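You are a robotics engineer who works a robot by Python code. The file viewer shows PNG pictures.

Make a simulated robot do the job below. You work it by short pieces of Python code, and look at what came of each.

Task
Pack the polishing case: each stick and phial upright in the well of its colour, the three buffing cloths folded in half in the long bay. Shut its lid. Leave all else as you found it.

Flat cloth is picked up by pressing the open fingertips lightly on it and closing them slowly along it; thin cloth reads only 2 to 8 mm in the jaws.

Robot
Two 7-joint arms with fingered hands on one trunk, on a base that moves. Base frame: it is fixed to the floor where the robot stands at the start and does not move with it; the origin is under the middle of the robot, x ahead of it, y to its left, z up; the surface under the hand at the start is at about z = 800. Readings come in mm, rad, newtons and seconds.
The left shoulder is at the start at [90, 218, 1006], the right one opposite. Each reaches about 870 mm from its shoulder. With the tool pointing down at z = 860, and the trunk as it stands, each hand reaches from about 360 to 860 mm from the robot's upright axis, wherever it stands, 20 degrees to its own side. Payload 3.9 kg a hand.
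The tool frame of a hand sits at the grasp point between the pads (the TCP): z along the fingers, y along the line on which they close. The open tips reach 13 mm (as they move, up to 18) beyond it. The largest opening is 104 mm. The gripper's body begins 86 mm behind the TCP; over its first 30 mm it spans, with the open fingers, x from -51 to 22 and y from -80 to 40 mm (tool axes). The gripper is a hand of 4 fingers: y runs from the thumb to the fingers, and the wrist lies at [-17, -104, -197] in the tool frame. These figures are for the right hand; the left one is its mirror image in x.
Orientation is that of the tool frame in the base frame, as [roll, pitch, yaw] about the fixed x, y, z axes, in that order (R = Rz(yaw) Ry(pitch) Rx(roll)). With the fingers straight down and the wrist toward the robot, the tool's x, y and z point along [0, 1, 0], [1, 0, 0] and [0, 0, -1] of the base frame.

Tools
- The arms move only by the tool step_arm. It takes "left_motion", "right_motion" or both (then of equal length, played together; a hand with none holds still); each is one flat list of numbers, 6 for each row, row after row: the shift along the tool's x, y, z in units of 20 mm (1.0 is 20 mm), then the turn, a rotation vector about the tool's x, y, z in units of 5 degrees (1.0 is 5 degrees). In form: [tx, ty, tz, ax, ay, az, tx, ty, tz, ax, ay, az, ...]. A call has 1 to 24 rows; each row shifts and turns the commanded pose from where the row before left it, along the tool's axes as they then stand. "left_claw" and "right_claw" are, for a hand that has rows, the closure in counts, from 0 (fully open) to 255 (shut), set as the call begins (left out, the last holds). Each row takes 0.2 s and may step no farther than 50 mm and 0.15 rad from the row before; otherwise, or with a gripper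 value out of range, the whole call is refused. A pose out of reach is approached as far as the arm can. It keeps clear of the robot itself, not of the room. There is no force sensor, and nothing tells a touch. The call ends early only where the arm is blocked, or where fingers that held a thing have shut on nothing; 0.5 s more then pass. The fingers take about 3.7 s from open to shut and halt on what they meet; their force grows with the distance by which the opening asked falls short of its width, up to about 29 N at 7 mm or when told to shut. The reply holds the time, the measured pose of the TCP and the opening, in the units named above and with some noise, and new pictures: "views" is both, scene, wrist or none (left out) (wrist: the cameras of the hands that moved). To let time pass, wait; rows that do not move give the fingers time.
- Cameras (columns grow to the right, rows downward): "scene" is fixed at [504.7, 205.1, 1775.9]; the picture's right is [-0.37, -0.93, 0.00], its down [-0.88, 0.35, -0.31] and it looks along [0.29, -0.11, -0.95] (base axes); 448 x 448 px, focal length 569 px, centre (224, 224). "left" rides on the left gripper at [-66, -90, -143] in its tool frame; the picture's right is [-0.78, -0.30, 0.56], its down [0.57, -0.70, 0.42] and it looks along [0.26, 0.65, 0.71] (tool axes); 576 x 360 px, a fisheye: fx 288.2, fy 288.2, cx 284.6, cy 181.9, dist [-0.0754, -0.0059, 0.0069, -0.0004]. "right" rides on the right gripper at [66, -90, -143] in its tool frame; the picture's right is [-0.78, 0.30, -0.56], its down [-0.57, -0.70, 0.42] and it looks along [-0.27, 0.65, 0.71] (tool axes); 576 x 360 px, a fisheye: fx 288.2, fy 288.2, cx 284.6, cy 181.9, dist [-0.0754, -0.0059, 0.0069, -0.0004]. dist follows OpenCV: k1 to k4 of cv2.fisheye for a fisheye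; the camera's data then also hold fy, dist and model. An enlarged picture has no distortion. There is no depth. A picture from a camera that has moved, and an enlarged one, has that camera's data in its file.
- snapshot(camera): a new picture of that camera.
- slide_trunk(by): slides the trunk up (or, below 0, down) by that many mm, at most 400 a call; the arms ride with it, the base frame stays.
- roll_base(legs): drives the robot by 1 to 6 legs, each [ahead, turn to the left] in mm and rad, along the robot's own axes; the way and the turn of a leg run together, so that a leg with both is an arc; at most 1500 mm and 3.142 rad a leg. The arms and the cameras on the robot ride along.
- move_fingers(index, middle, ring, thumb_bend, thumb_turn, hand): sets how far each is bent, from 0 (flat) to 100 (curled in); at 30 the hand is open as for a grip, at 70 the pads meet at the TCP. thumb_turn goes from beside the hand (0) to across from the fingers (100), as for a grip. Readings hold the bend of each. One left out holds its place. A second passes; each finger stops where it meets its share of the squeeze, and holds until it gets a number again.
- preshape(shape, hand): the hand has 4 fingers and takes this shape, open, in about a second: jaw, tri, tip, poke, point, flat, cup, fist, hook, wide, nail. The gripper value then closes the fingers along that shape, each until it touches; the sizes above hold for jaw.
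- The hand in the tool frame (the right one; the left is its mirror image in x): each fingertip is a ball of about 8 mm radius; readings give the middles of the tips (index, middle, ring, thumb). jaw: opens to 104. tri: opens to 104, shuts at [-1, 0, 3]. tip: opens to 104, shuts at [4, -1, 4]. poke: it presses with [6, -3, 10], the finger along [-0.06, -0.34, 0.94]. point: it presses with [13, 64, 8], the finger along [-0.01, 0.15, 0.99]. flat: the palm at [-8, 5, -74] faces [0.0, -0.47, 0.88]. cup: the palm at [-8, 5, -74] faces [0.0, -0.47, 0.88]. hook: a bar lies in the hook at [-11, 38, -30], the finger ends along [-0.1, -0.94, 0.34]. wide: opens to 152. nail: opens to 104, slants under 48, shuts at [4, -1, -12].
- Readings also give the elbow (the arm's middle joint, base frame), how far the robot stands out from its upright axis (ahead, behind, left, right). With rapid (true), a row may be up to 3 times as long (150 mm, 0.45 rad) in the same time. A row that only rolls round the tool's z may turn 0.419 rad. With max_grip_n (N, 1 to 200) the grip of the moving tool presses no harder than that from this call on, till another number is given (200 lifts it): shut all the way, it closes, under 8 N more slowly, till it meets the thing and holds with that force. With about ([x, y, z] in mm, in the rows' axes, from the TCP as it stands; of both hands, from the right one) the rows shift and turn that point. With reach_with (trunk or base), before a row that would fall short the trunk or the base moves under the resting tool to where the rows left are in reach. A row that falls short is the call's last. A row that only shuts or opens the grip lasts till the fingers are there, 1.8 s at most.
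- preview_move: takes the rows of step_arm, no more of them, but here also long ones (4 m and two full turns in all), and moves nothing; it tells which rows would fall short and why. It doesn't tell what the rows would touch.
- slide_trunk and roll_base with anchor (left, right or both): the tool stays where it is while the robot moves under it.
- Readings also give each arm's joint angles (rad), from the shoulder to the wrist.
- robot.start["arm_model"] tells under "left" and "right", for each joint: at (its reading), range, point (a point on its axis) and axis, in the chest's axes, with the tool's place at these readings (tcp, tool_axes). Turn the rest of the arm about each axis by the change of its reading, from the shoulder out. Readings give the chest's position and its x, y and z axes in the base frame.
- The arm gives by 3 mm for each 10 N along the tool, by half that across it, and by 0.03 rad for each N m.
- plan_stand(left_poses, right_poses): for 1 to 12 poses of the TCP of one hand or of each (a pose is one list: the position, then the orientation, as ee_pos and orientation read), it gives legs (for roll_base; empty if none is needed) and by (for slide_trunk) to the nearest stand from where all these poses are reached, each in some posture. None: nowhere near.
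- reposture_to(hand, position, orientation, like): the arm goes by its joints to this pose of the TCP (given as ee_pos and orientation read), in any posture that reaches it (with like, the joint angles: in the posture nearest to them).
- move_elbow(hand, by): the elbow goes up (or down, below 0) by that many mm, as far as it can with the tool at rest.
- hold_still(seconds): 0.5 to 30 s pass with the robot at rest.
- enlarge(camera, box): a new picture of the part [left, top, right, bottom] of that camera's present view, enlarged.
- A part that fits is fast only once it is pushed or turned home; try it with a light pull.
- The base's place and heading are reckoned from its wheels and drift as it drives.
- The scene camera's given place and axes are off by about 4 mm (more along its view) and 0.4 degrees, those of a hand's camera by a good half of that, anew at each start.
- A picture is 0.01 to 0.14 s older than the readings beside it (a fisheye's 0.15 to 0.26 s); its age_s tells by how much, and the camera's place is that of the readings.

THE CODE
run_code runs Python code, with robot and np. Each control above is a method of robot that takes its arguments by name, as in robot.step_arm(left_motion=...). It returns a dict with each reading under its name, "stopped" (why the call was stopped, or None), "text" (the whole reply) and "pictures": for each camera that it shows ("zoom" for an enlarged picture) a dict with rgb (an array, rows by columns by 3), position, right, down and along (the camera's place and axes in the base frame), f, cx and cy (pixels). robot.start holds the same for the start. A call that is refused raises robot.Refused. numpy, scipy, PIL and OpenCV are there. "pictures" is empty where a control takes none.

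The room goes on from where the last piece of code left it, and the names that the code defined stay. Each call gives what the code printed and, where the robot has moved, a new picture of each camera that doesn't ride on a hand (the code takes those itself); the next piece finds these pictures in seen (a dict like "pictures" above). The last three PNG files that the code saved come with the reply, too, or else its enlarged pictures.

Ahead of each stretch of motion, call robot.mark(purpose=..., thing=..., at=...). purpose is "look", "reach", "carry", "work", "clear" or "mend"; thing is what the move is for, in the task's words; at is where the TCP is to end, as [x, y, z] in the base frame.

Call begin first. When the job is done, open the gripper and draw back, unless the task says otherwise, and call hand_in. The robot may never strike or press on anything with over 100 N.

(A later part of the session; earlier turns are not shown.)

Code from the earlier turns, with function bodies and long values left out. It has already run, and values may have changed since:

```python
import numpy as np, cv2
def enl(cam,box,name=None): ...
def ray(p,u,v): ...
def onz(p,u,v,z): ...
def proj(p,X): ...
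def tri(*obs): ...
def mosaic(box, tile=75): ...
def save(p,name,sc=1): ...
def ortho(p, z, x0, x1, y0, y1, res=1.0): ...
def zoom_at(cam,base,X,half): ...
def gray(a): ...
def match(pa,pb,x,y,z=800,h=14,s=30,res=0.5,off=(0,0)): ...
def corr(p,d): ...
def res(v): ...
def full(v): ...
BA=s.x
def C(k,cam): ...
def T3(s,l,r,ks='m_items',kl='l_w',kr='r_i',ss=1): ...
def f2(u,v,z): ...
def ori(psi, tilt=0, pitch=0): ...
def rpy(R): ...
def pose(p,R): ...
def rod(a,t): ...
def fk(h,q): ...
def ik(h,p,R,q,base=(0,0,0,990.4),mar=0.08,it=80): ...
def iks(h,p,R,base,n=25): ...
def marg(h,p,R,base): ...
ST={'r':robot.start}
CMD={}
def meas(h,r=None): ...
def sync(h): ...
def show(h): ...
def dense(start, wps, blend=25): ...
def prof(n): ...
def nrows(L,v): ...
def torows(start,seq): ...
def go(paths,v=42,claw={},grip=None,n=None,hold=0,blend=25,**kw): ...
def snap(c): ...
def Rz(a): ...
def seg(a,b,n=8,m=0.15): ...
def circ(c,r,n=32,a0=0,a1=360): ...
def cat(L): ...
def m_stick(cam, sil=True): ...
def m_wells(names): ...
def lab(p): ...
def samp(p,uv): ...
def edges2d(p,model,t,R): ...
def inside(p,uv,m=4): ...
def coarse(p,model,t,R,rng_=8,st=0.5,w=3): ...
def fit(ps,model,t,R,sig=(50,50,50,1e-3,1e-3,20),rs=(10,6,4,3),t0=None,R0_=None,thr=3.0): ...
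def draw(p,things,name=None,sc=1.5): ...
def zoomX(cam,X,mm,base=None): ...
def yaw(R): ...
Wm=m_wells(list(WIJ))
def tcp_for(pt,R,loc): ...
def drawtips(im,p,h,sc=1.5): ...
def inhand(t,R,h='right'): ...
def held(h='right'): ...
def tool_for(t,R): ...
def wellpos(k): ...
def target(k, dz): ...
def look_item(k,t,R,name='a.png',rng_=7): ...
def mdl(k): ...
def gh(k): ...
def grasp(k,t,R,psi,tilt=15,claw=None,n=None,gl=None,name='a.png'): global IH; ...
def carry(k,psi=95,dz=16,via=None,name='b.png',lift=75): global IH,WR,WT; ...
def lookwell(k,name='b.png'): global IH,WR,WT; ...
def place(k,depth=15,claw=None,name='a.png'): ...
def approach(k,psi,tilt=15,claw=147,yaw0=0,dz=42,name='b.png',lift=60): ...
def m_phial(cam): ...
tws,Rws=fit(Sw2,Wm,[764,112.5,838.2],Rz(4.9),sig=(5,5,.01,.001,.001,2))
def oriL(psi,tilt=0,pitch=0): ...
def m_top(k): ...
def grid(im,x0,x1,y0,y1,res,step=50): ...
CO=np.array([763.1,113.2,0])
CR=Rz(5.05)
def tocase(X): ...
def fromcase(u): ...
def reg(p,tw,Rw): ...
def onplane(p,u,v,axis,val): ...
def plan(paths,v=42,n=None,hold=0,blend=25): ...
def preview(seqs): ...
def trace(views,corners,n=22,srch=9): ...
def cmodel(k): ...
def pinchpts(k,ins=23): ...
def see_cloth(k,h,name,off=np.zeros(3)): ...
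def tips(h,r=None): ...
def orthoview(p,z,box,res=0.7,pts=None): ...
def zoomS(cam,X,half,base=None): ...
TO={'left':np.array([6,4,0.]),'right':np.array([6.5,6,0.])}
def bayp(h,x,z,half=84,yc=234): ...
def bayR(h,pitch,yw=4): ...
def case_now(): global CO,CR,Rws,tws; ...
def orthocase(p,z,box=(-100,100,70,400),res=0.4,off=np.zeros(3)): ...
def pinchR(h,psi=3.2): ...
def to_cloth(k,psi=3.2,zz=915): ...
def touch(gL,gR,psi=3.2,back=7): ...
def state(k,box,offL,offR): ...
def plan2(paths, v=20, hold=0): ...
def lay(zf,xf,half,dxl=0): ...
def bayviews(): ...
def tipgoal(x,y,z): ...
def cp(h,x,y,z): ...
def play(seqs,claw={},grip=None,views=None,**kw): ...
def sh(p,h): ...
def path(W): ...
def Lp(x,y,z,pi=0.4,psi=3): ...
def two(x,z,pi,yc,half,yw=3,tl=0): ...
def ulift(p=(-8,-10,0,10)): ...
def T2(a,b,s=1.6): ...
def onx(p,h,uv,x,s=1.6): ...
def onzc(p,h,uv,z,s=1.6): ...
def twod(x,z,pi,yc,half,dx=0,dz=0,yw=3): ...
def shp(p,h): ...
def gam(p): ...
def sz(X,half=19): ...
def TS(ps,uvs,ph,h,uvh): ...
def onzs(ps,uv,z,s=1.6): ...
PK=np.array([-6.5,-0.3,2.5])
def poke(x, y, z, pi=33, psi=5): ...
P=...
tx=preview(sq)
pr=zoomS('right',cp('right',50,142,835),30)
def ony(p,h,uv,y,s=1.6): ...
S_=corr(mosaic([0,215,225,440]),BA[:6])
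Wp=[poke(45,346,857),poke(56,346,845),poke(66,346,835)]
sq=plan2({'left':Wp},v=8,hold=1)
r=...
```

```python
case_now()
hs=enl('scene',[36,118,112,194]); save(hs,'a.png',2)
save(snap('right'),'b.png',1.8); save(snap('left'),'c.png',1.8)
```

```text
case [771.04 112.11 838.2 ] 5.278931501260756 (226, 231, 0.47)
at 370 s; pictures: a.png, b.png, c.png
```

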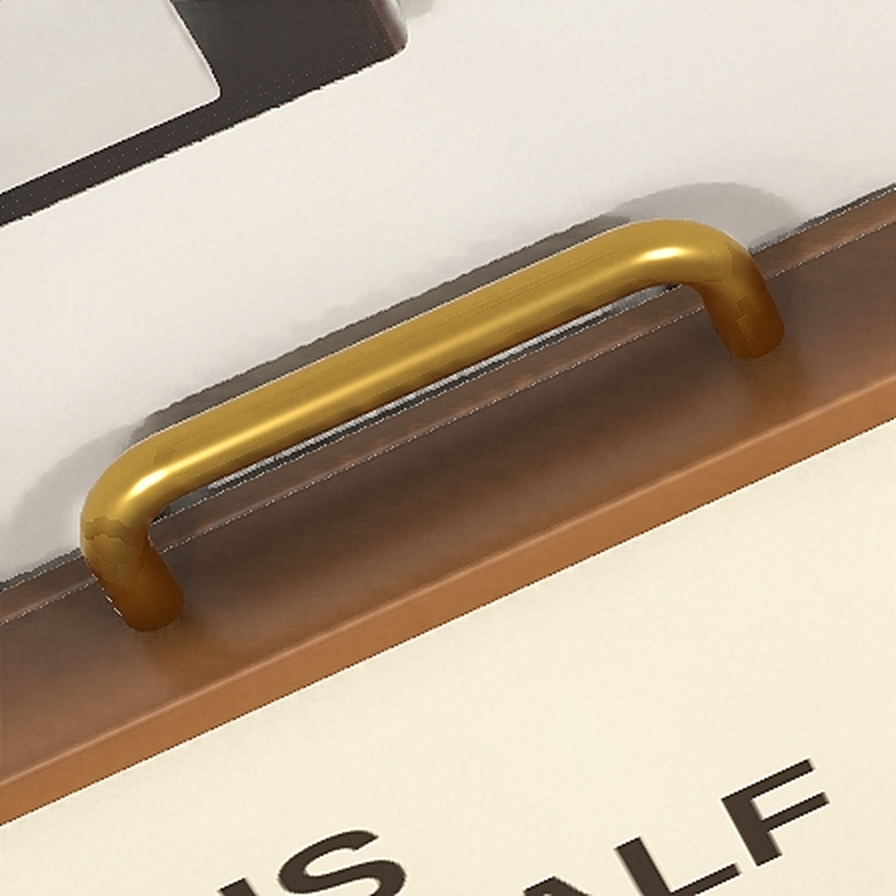

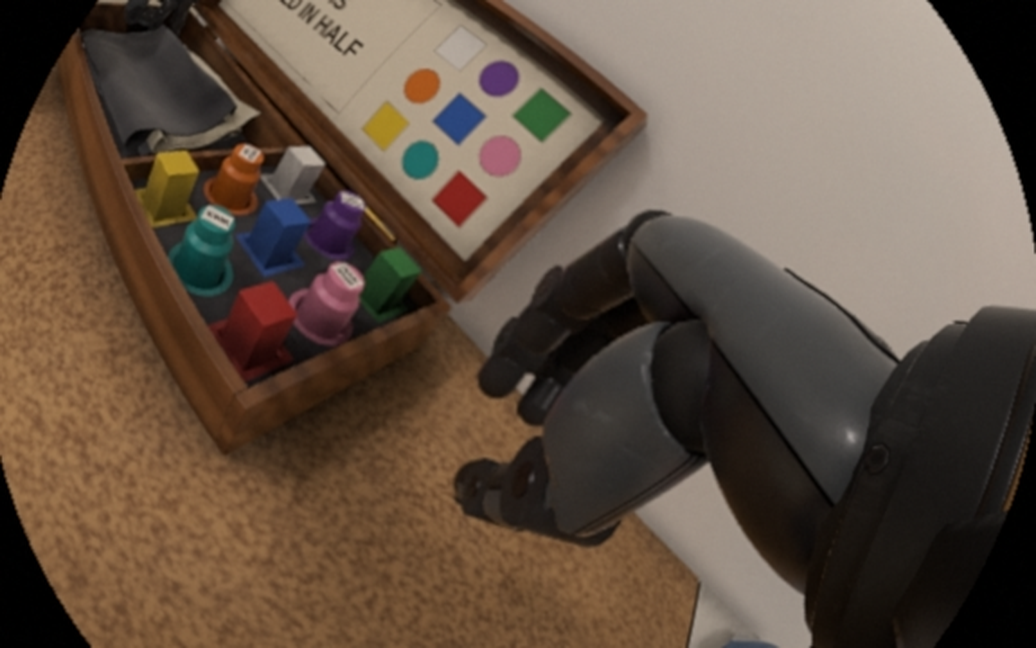

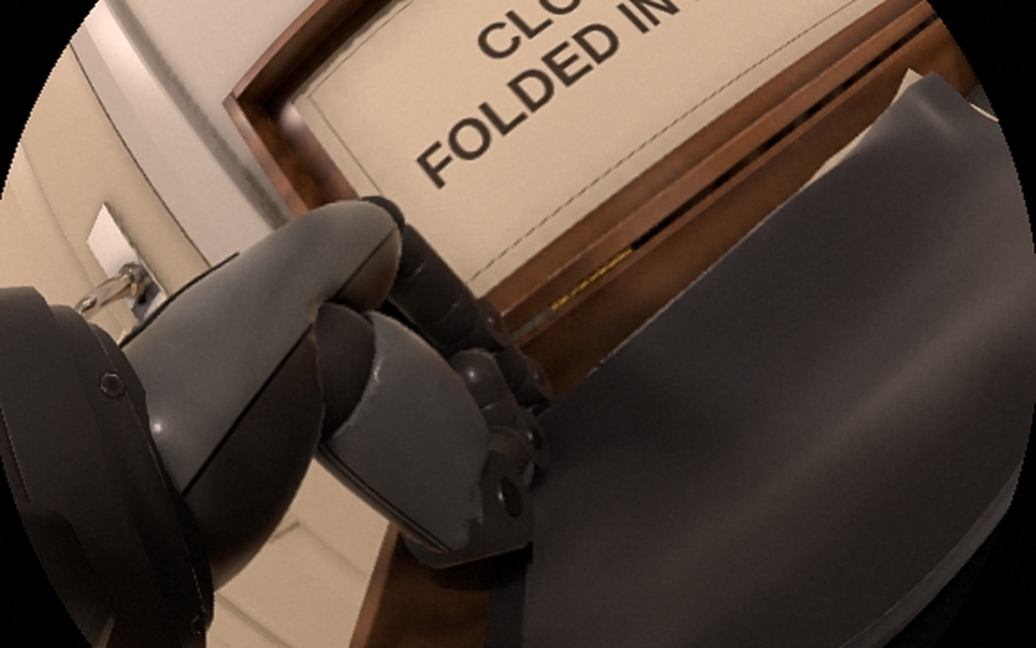

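```python
Wp=[poke(63,346,862),poke(45,335,905),(cp('left',5,280,975),oriL(3,0,44))]
robot.mark(purpose='reach',thing='lid handle',at=list(map(float,cp('left',138,150,1045))))
sq=plan2({'left':Wp},v=30,hold=0); tx=preview(sq); print(len(sq['left']),tx[:200]); assert 'every row' in tx
r=play(sq)
Sc=snap('scene'); save(gam(sz([52,340,840],22)),'c.png',1.6)
save(gam(zoomS('right',cp('right',45,345,840),18)),'b.png',1.5)
S_=corr(mosaic([0,215,225,440]),BA[:6]); S_['rgb']=gam(S_); save(orthocase(S_,840),'a.png',1.2)
```

```text
8 every row is in reach
left fingertips at the last pose, as now bent (base frame): [[758.0, 389.0, 972.0], [722.0, 405.0, 1005.0], [712.0, 423.0, 1008.0], [726.0, 387.0, 1000.0]]
left t 371.7 pos [755.2 395.8 974.3] err [-1.06  0.42 -0.7 ] rot [ 0.21  0.32 -0.01] w 0.0 q [ 0.32  0.64 -0.27  1.75  0.13 -0.52  0.57] elbow [211.0, 407.1, 942.1]
at 372 s; pictures: scene, c.png, b.png, a.png
```

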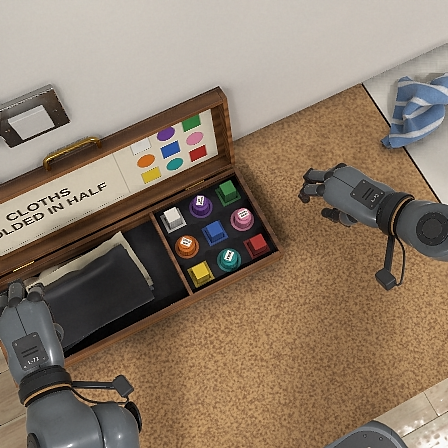

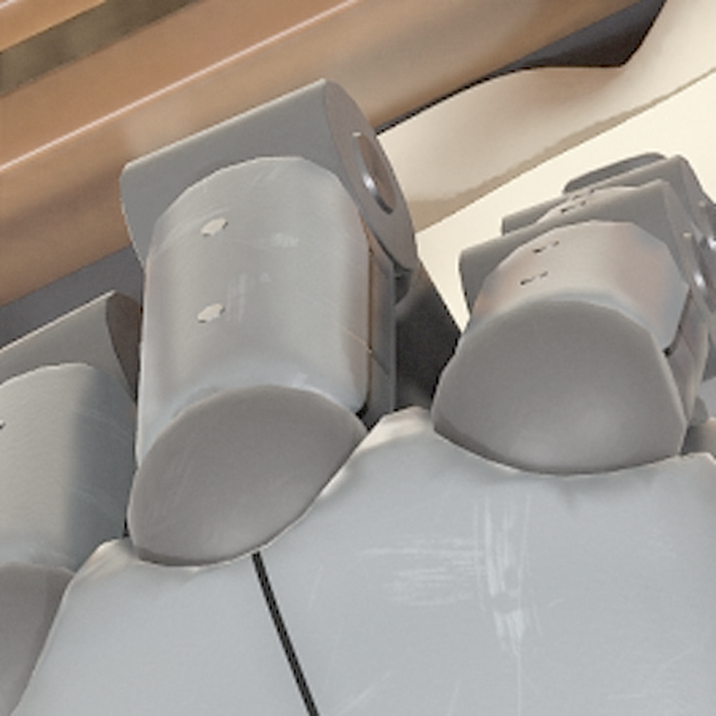

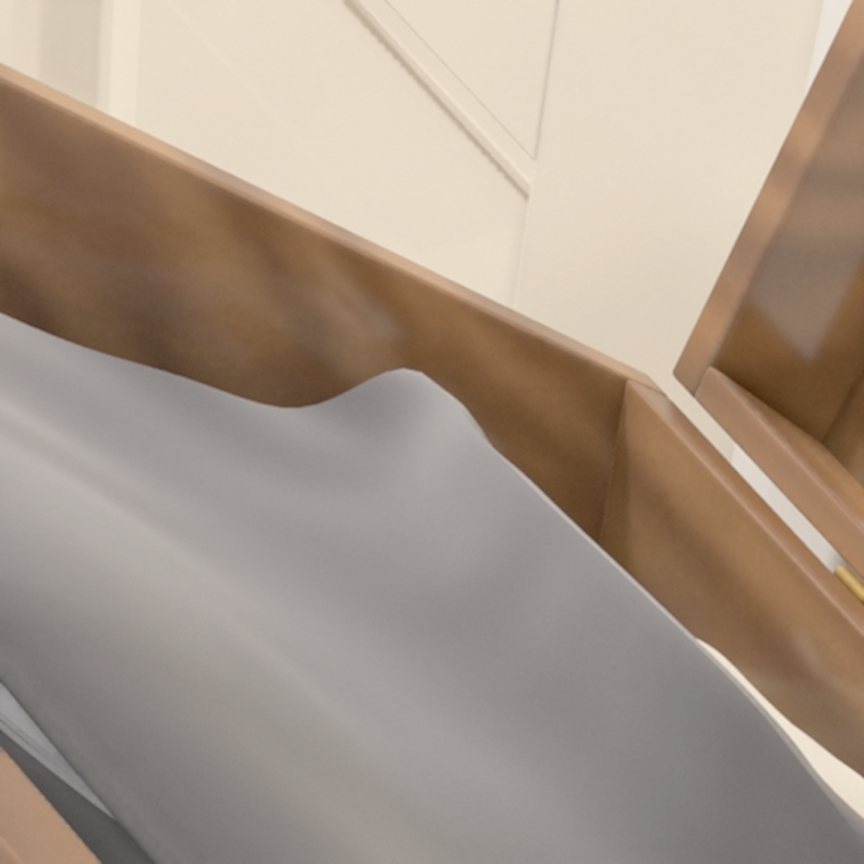

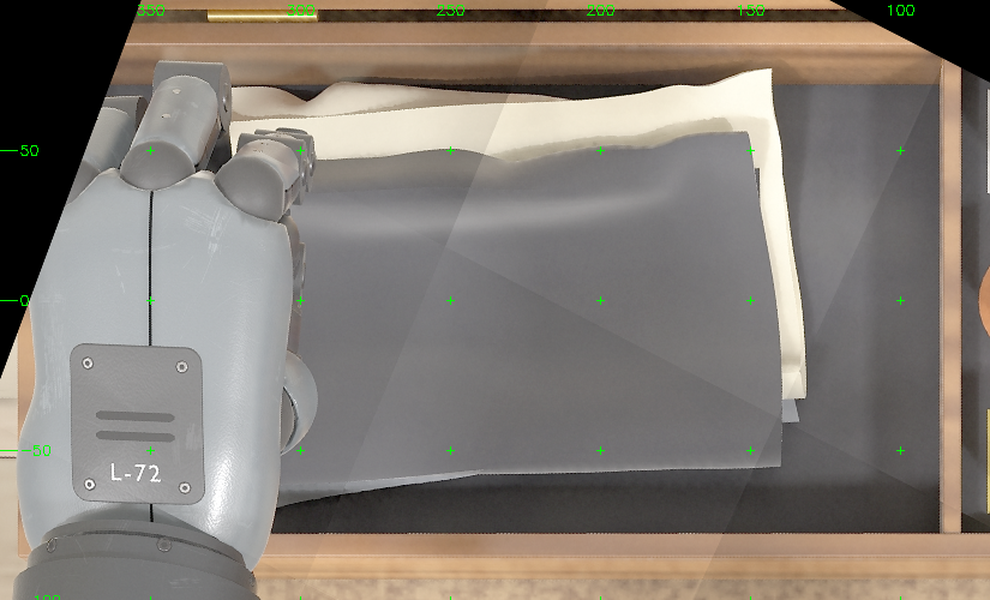

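```python
hl=zoomS('left',cp('left',135,150,1035),45); save(hl,'a.png',1.6); save(snap('left'),'b.png',1.6)
```

```text
at 372 s; pictures: a.png, b.png
```

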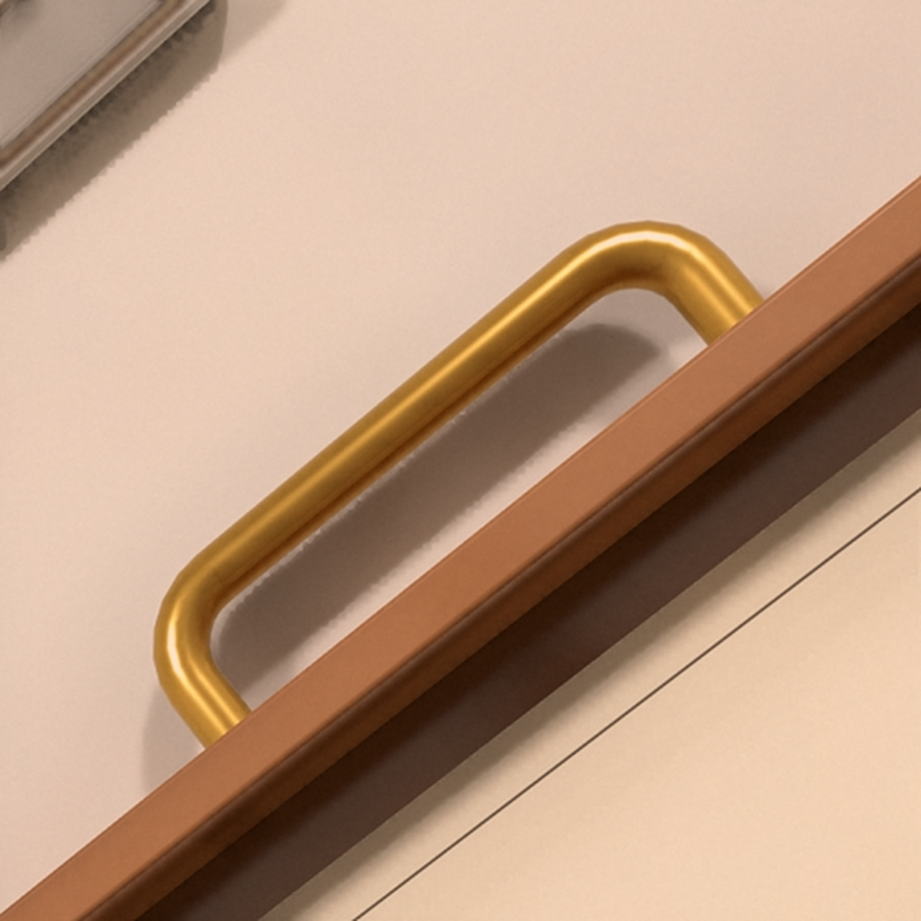

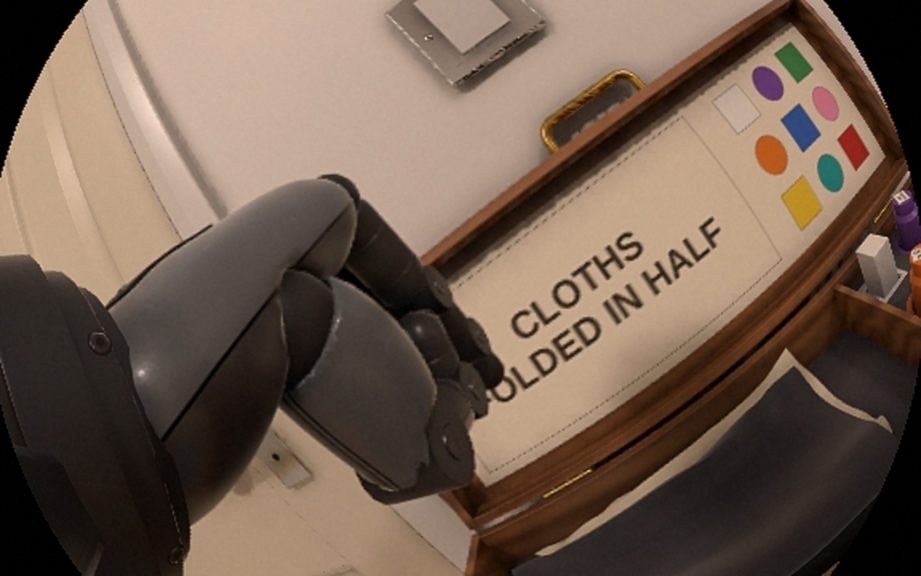

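```python
def lineint(ps,uvs,ss,ph,h,uvh,shh):
    q=sh(ph,h); o,d1=ray(q,uvh[0][0]/shh,uvh[0][1]/shh); _,d2=ray(q,uvh[1][0]/shh,uvh[1][1]/shh); n=np.cross(d1,d2); out=[]
    for u in uvs:
        a,d=ray(corr(ps,BA[:6]),u[0]/ss,u[1]/ss); out.append(np.round(tocase(a+d*((o-a)@n)/(d@n)),1))
    return out
print('bar',lineint(hs,[(200,450),(600,268)],2,hl,'left',[(235,548),(570,280)],1.6))
print('rim outer',lineint(hs,[(0,780),(896,376)],2,hl,'left',[(0,915),(921,175)],1.6))
for z in [1024,1028]: print('feet',onzs(hs,(153,603),z,2),onzs(hs,(755,330),z,2),'back edge',onzs(hs,(0,590),z-4,2),onzs(hs,(896,190),z-4,2))
# hinge knuckles, switch
S2=corr(mosaic([0,60,150,285]),BA[:6]); 
h1=zoomS('left',cp('left',90,312,850),25); save(h1,'a.png',1.2)
Sc=snap('scene'); h2=sz([90,312,853],22); save(h2,'b.png',1.6)
sw=zoomS('left',cp('left',148,200,1120),70); save(np.hstack([cv2.resize(enl('scene',[0,80,75,155])['rgb'],(576,576)),sw['rgb']]),'c.png',1.2); sw2=enl('scene',[0,80,75,155])
```

```text
bar [array([ 145.4,  176.4, 1047.7]), array([ 145.9,  125. , 1047.4])]
rim outer [array([ 127.5,  215.5, 1027.5]), array([ 126.5,   98.8, 1028.7])]
feet [ 142.3  190.9 1024. ] [ 142.5  111.6 1024. ] back edge [ 154.6  207.3 1020. ] [ 154.2   88.3 1020. ]
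feet [ 140.2  190.5 1028. ] [ 140.4  111.6 1028. ] back edge [ 152.4  206.8 1024. ] [ 152.    88.5 1024. ]
at 372 s; pictures: a.png, b.png, c.png
```

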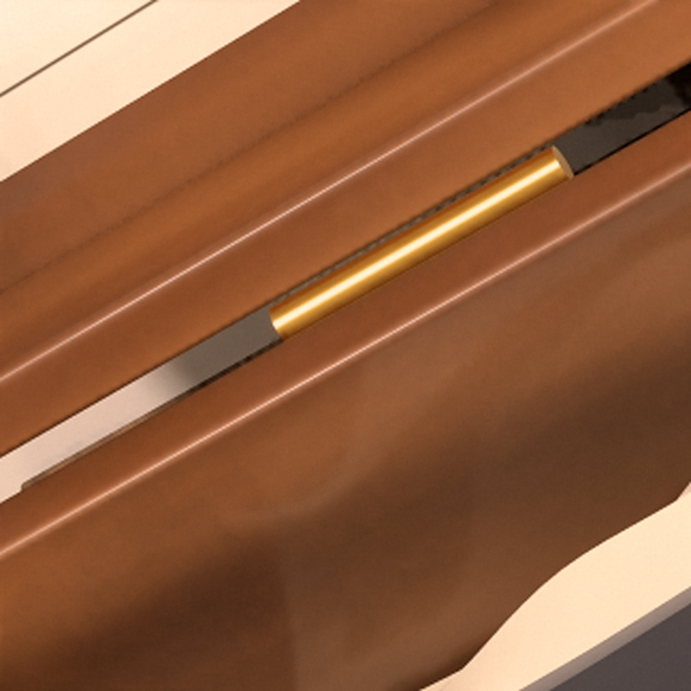

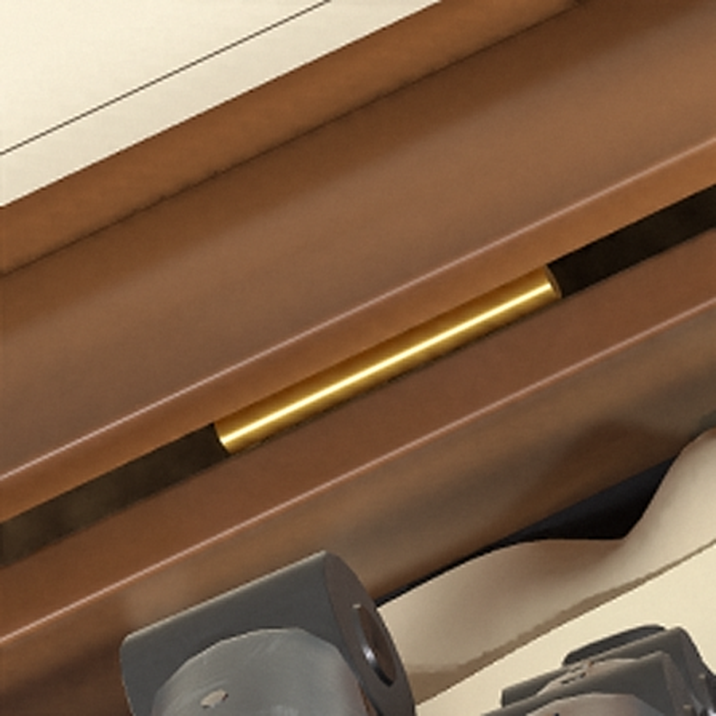

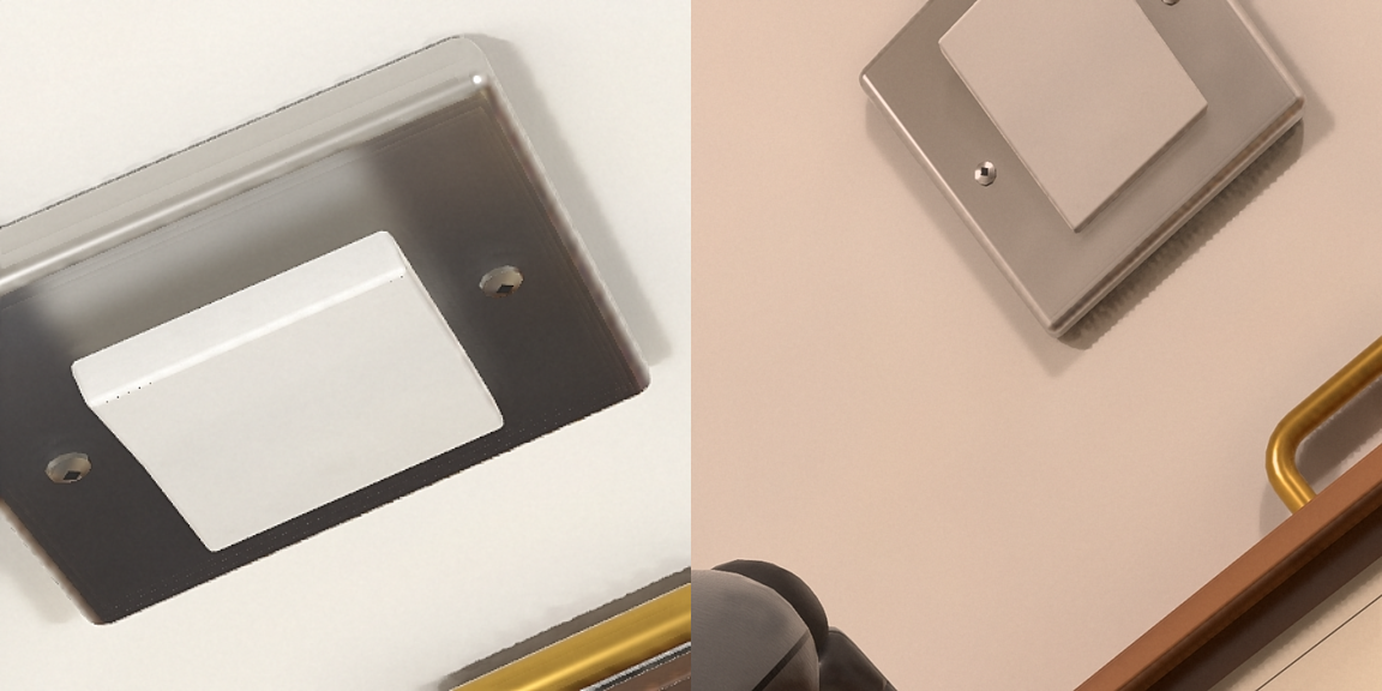

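```python
Wp=[poke(-38,150,925,14),poke(-58,114,880,5),poke(-64,113,844,5)]
robot.mark(purpose='reach',thing='polishing case',at=list(map(float,Wp[-1][0])))
sq=plan2({'left':Wp},v=36,hold=0); tx=preview(sq); print(len(sq['left']),tx[:200]); assert 'every row' in tx
r=play(sq)
print(np.array([tocase(t-TO['left']) for t in tips('left')])[0])
Sc=snap('scene'); save(gam(sz([52,340,840],22)),'c.png',1.6)
save(gam(zoomS('right',cp('right',-65,113,850),22)),'b.png',1.3)
save(gam(zoomS('left',cp('left',-66,113,842),45)),'a.png',1.3)
```

```text
10 every row is in reach
left fingertips at the last pose, as now bent (base frame): [[702.0, 223.0, 838.0], [693.0, 240.0, 885.0], [687.0, 259.0, 894.0], [694.0, 222.0, 880.0]]
left t 374.1 pos [701.2 229.1 840.6] err [-1.23 -0.12 -0.92] rot [ 0.2   0.34 -0.06] w 0.0 q [ 0.49  0.47 -0.62  1.75  0.23 -1.26  0.71] elbow [268.1, 361.0, 938.1]  
[-65.6  112.61 837.23]
at 374 s; pictures: scene, c.png, b.png, a.png
```

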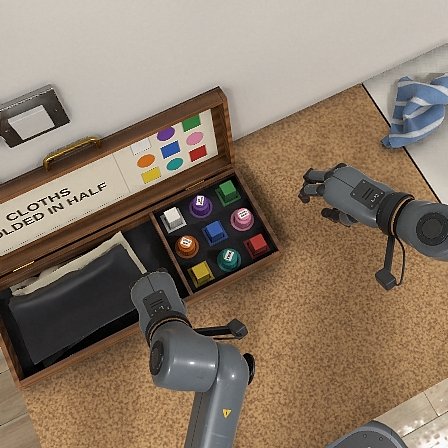

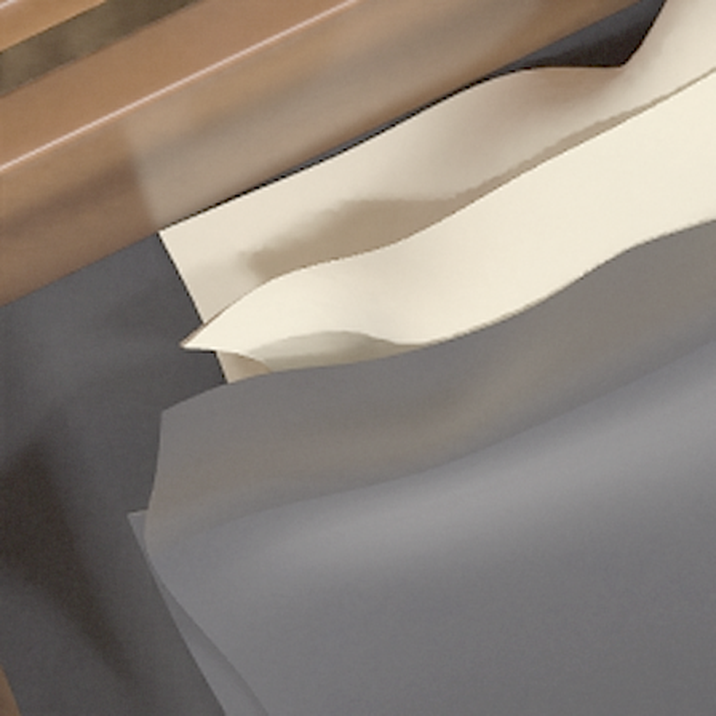

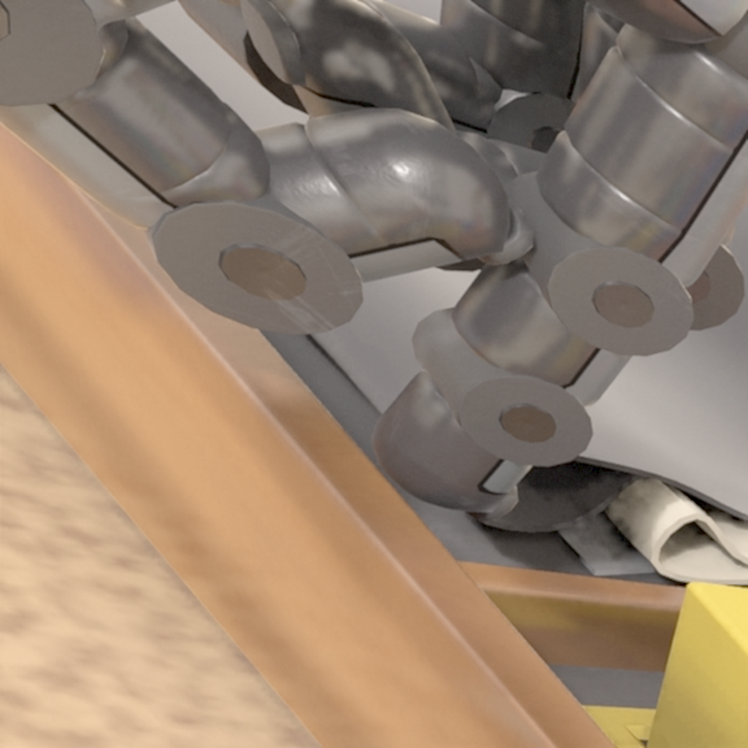

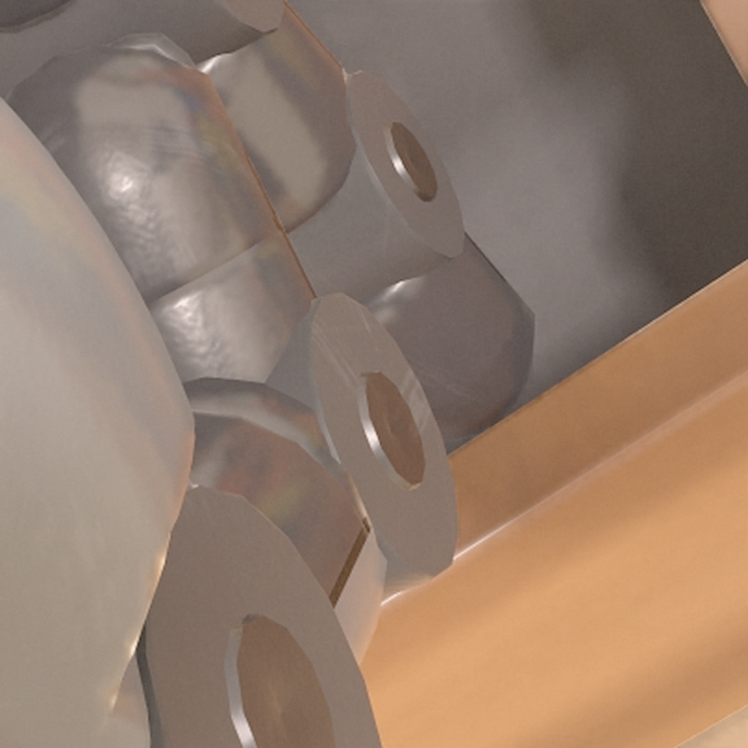

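```python
Wp=[poke(-89,113,844,5)]
robot.mark(purpose='work',thing='polishing case',at=list(map(float,Wp[-1][0])))
try: r=play(plan2({'left':Wp},v=5,hold=1))
except RuntimeError as e: print(e)
print(np.array([tocase(t-TO['left']) for t in tips('left')])[0], r['left_fingertips'])
CO_old,CR_old=CO.copy(),CR.copy()
S_=corr(mosaic([145,165,295,315]),BA[:6]); t1=coarse(S_,Wm,tws+np.array([-14,-1,0]),Rws,8,0.5)
t2,R2=fit(S_,Wm,t1,Rws,sig=(5,5,.01,.001,.001,2)); print(t2,yaw(R2),fit.info)
hs=enl('scene',[36,122,112,198]); save(hs,'a.png',1.6)
```

```text
left t 376.2 pos [678.7 227.4 840.6] err [ 1.16  0.48 -0.92] rot [0.22 0.12 0.05] w 0.0 q [ 0.42  0.5  -0.62  1.85  0.2  -1.29  0.72] elbow [248.9, 365.7, 930.0]  
[-85.18 113.27 836.78] [[-6.6, 2.2, 4.0], [10.5, -2.9, -44.9], [30.3, -7.6, -53.5], [-7.5, -3.9, -40.5]]
[758.75 111.68 838.2 ] 5.75893330936926 (135, 188, 0.78)
at 377 s; pictures: scene, a.png
```

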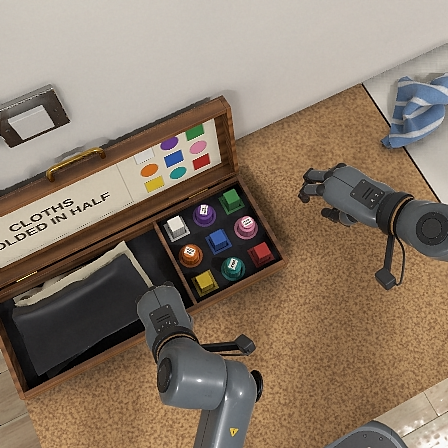

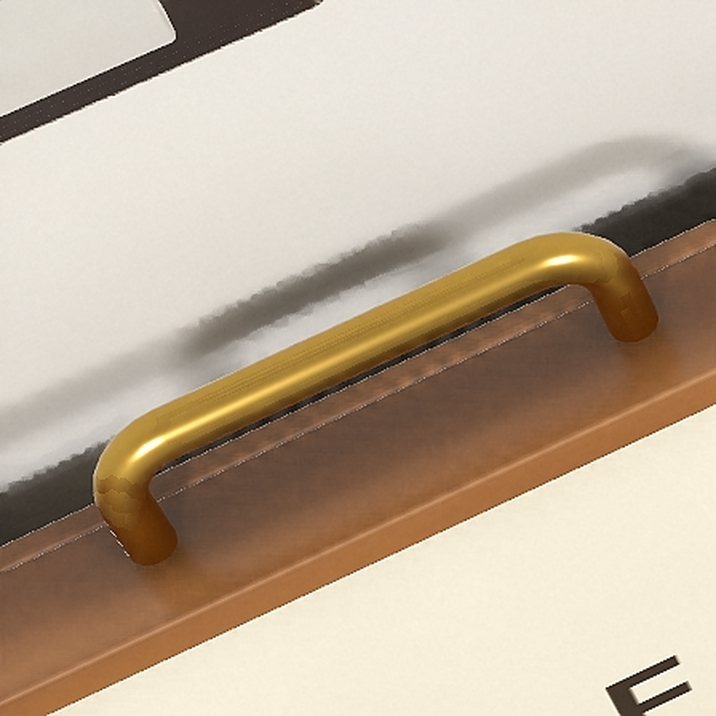

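```python
robot.mark(purpose='work',thing='polishing case',at=list(map(float,poke(-92.5,113,844,5)[0])))
r=play({'left':[poke(-92.5,113,844,5)]})
robot.mark(purpose='reach',thing='lid handle',at=list(map(float,cp('left',129,150,1043))))
Wp=[poke(-82,113,850,5),poke(-76,118,895,8),(cp('left',-20,140,1000),oriL(5,0,26))]
sq=plan2({'left':Wp},v=36,hold=0); tx=preview(sq); print(len(sq['left']),tx[:200]); assert 'every row' in tx
r=play(sq)
r=robot.preshape(shape='tri',hand='left'); ST['r']=r; print(r['left_fingertips'])
tws=t2; Rws=R2; case_now()
hs=enl('scene',[40,124,116,200]); save(hs,'a.png',2)
hl=zoomS('left',cp('left',140,150,1035),45); save(hl,'b.png',1.6)
```

```text
left t 377.6 pos [673.6 227.9 839.9] err [-0.45  1.3  -1.62] rot [ 0.21  0.23 -0.  ] w 0.0 q [ 0.41  0.5  -0.62  1.87  0.2  -1.29  0.72] elbow [244.8, 367.0, 929.1]  
7 every row is in reach
left fingertips at the last pose, as now bent (base frame): [[742.0, 248.0, 996.0], [720.0, 263.0, 1038.0], [711.0, 281.0, 1044.0], [723.0, 245.0, 1033.0]]
left t 379.6 pos [743.3 254.1 998.8] err [-0.95  0.42 -1.2 ] rot [ 0.26  0.32 -0.06] w 0.0 q [ 0.57  0.54 -0.5   1.9   0.13 -1.18  0.71] elbow [285.9, 379.9, 961.0]  
[[-11.9, 55.2, 4.2], [10.9, 55.2, 5.3], [30.3, -7.6, -53.5], [-0.3, -56.5, 2.2]]
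case [751.65 112.34 838.2 ] 5.79220338477269 (116, 147, 0.69)
at 381 s; pictures: scene, a.png, b.png
```

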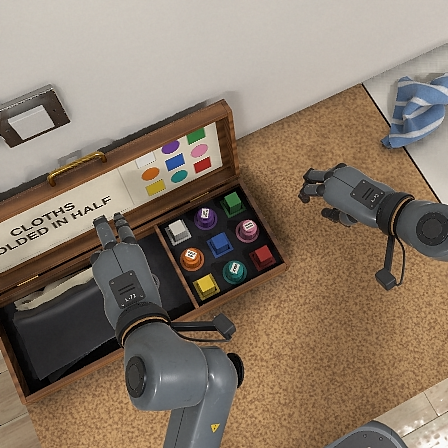

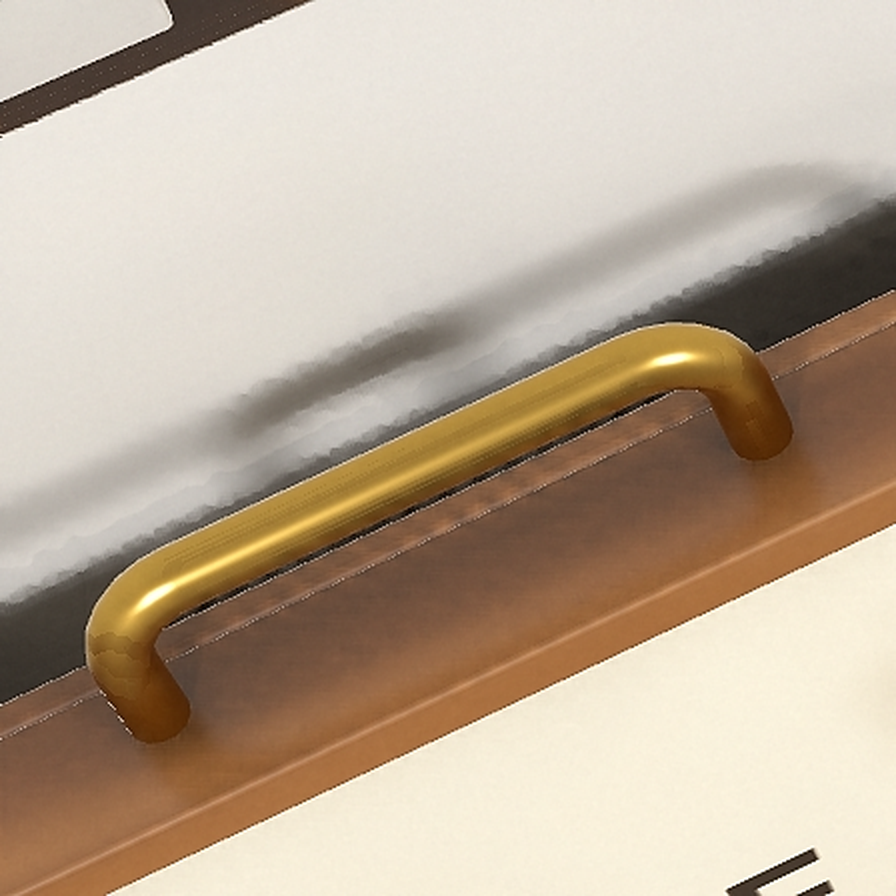

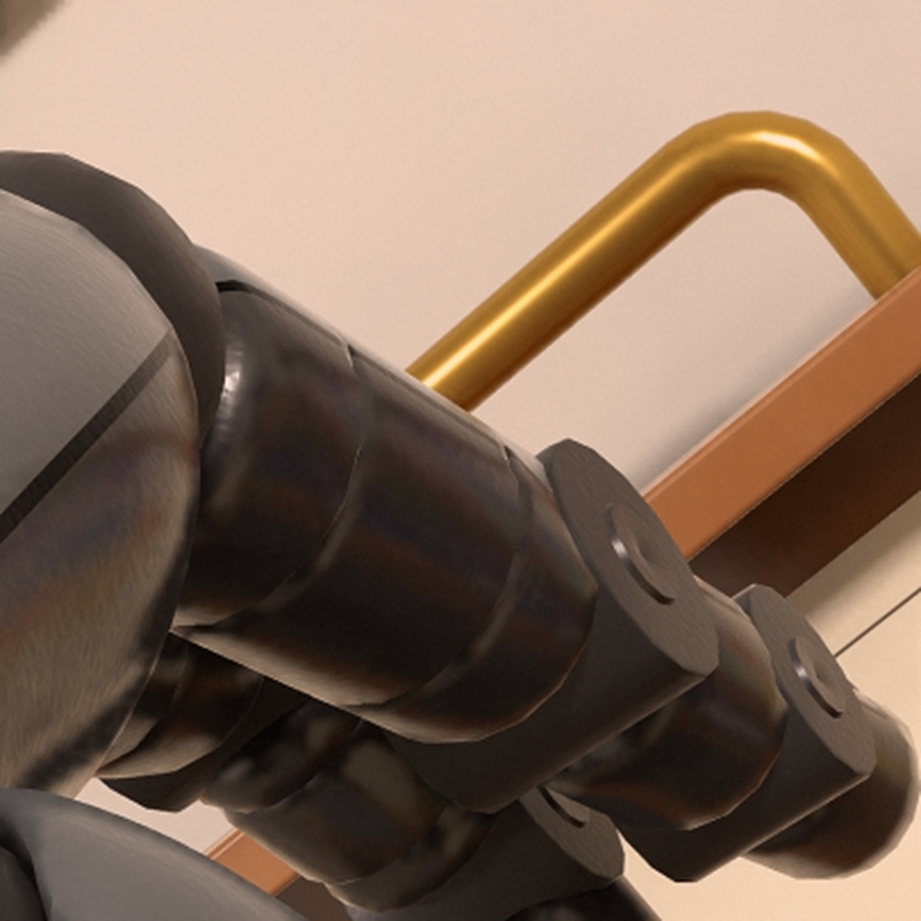

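```python
print('bar',lineint(hs,[(200,562),(600,378)],2,hl,'left',[(440,388),(690,170)],1.6))
print('feet',onzs(hs,(160,715),1025,2),onzs(hs,(764,433),1025,2))
for a,b in [((222,438),(277,322)),((553,281),(563,162))]:
    X,e=tri((corr(h2,BA[:6]),a[0]/1.6,a[1]/1.6),(sh(h1,'left'),b[0]/1.2,b[1]/1.2)); o,d=ray(corr(h2,BA[:6]),a[0]/1.6,a[1]/1.6); Y=o+d*(853-o[2])/d[2]
    print('hinge',CR_old.T@(X-CO_old),e,CR_old.T@(Y-CO_old))
HG=np.array([91.0,853.0]); BAR=np.array([145.6,1047.5]); PSI=5.8
def lidp(th,pi,dr=0,y=150):
    v=BAR-HG; a=np.arctan2(v[0],v[1])-np.radians(th); rr=np.linalg.norm(v)+dr
    return (cp('left',HG[0]+rr*np.sin(a),y,HG[1]+rr*np.cos(a)-5),oriL(PSI,0,pi))
def pit(th): return float(np.interp(th,[0,20,35,102],[28,46,52,54]))
arc=[lidp(t,pit(t)) for t in np.linspace(0,101.5,12)]
pre=(arc[0][0]+np.array([-10,-1,34]),arc[0][1])
print([l[:250] for l in preview({'left':[((CMD['left'][0]+pre[0])/2+[0,0,30],pre[1]),pre]+arc}).split('\n')])
```

```text
bar [array([ 143.5,  177.2, 1045. ]), array([ 142.9,  126. , 1045.8])]
feet [ 137.7  190.7 1025. ] [ 137.8  111.5 1025. ]
hinge [ 91.02 324.33 852.82] [3.5, 3.5] [ 90.08 327.67 853.  ]
hinge [ 90.22 288.24 853.53] [3.4, 3.4] [ 90.08 291.75 853.  ]
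['every row is in reach', 'left fingertips at the last pose, as now bent (base frame): [[669.0, 247.0, 906.0], [667.0, 270.0, 906.0], [581.0, 280.0, 888.0], [599.0, 252.0, 814.0]]']
at 381 s; pictures: scene
```

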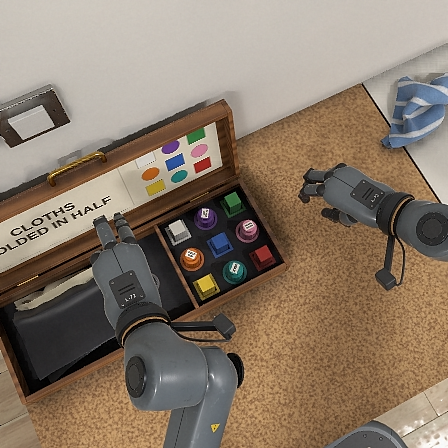

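```python
S_=corr(mosaic([0,165,300,390]),BA[:6]); S_['rgb']=gam(S_); save(orthocase(S_,852.7,box=(-110,120,-110,400),res=0.4),'a.png',1.1)
```

```text
at 381 s; pictures: a.png
```

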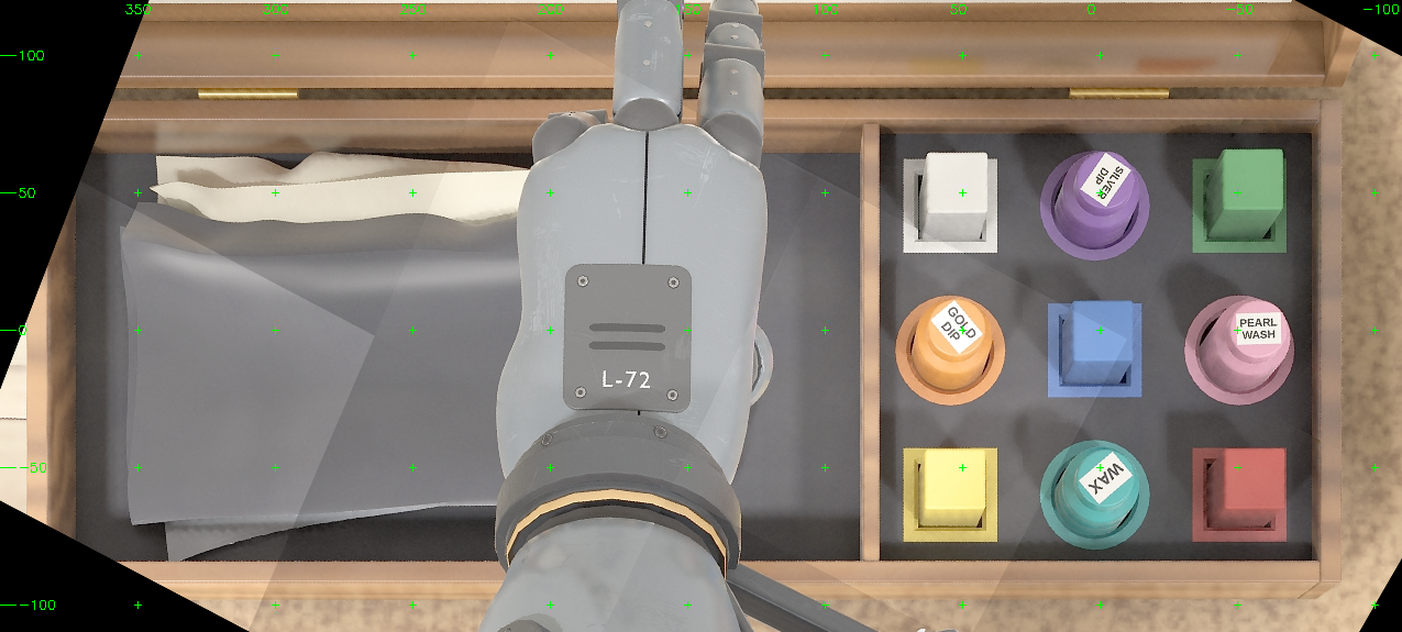

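```python
CO=CO+CR@np.array([-3.9,1.0,0]); tws=np.array([CO[0],CO[1],838.2])
HG=np.array([90.2,853.0]); BAR=np.array([146.3,1046.5])
arc=[lidp(t,pit(t)) for t in np.linspace(0,101.5,12)]
g0=arc[0]; pre=(g0[0]+CR@np.array([-5,0,27]),g0[1])
robot.mark(purpose='reach',thing='lid handle',at=list(map(float,g0[0])))
mid=(cp('left',75,148,1075),g0[1])
sq=plan({'left':[mid,pre]},v=17,hold=2,blend=40); print(len(sq['left']))
r=play(sq,claw={'left':200})
print(r['left_fingertips'],np.array([tocase(t-TO['left']) for t in tips('left')]))
hl=zoomS('left',g0[0]+[0,0,10],55); save(hl,'b.png',1.6)
hs=enl('scene',[40,110,130,200]); save(hs,'a.png',2)
```

```text
15
left t 384.1 pos [ 877.   280.  1065.9] err [-2.11 -0.43 -2.6 ] rot [ 0.21 -0.38  0.28] w 21.3 q [ 1.    0.44 -0.5   1.29  0.26 -0.98  0.62] elbow [381.0, 343.9, 1044.9]  
[[-7.8, 18.5, 4.0], [10.2, 16.4, 3.9], [30.3, -7.6, -53.5], [0.5, -20.0, 2.2]] [[ 157.37  142.06 1071.16]
 [ 155.39  160.05 1070.3 ]
 [ 122.61  150.23 1054.46]]
at 384 s; pictures: scene, b.png, a.png
```

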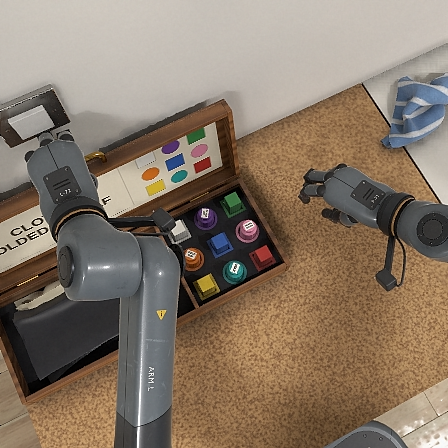

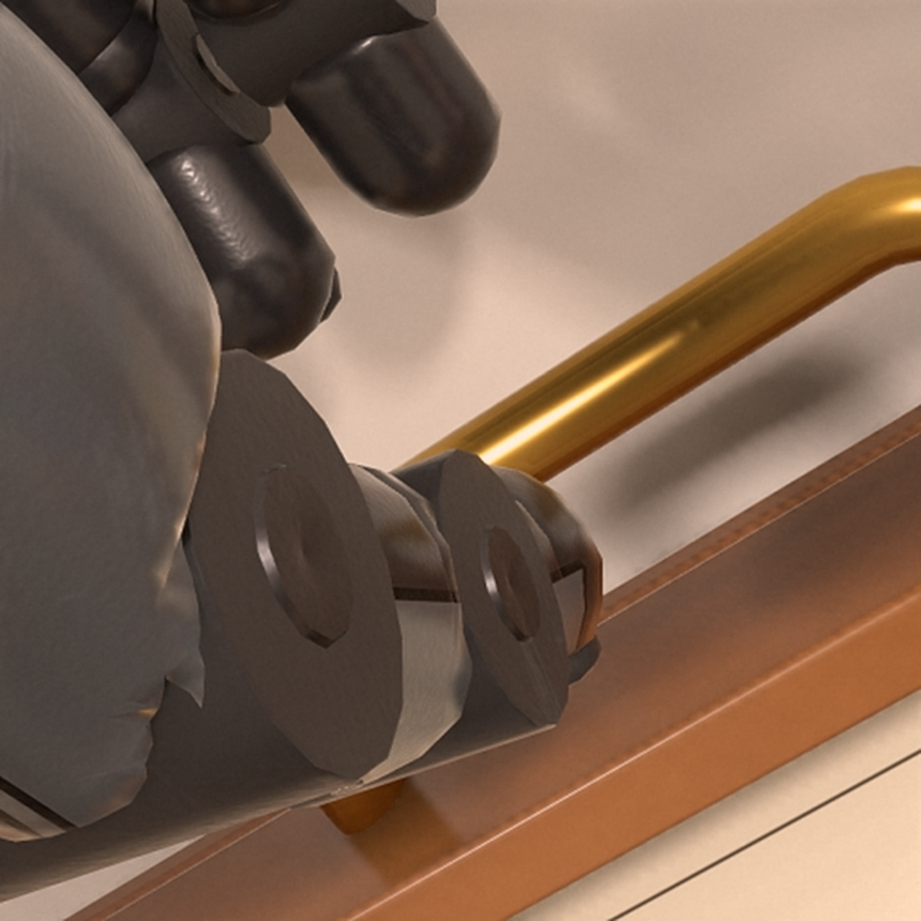

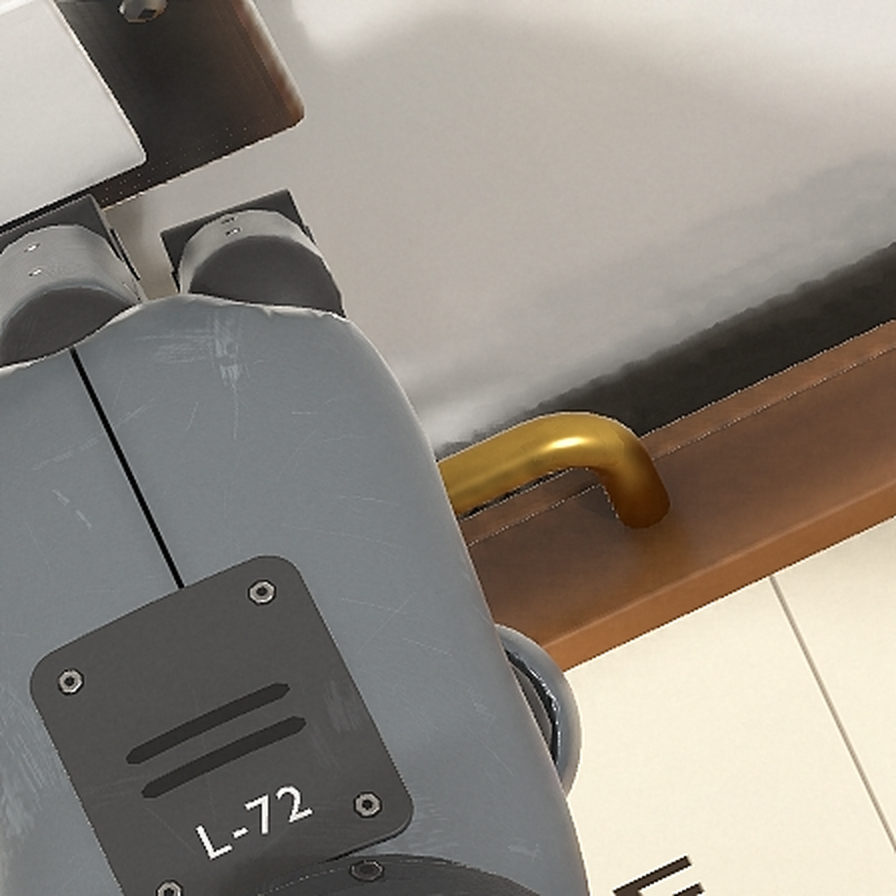

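```python
T=tips('left'); print('tips proj',proj(hl,T)*1.6)
print('bar',lineint(hs,[(450,488),(540,446)],2,hl,'left',[(520,440),(800,255)],1.6))
# ray of the bar in the case's x-z plane, in told coordinates of the left hand
o,d1=ray(hl,520/1.6,440/1.6); _,d2=ray(hl,800/1.6,255/1.6); n=CR.T@np.cross(d1,d2); n/=np.linalg.norm(n); oc=tocase(o-TO['left']); print(oc,n)
for x in [142,144,146,148,150]: print(x, oc[2]-(n[0]*(x-oc[0])+n[1]*(150-oc[1]))/n[2])
for t in T: print(tocase(t-TO['left']), (tocase(t-TO['left'])-oc)@n)
print(hl['f'],np.linalg.norm(T[0]-o))
```

```text
tips proj [[380.48 162.35]
 [230.37 288.44]
 [439.61 596.26]]
bar [array([ 144.6,  133.8, 1049.2]), array([ 144.4,  120.1, 1049.6])]
[  -7.85   82.77 1150.  ] [-0.55 -0.02 -0.83]
142 1049.3436310206341
144 1048.0188674866886
146 1046.6941039527428
148 1045.369340418797
150 1044.0445768848515
[ 157.37  142.06 1071.16] -26.533023424710386
[ 155.39  160.05 1070.3 ] -25.03314570120307
[ 122.61  150.23 1054.46] 6.442400499273883
1350.8 192.43566211998214
at 384 s; pictures: none, as the robot has not moved
```

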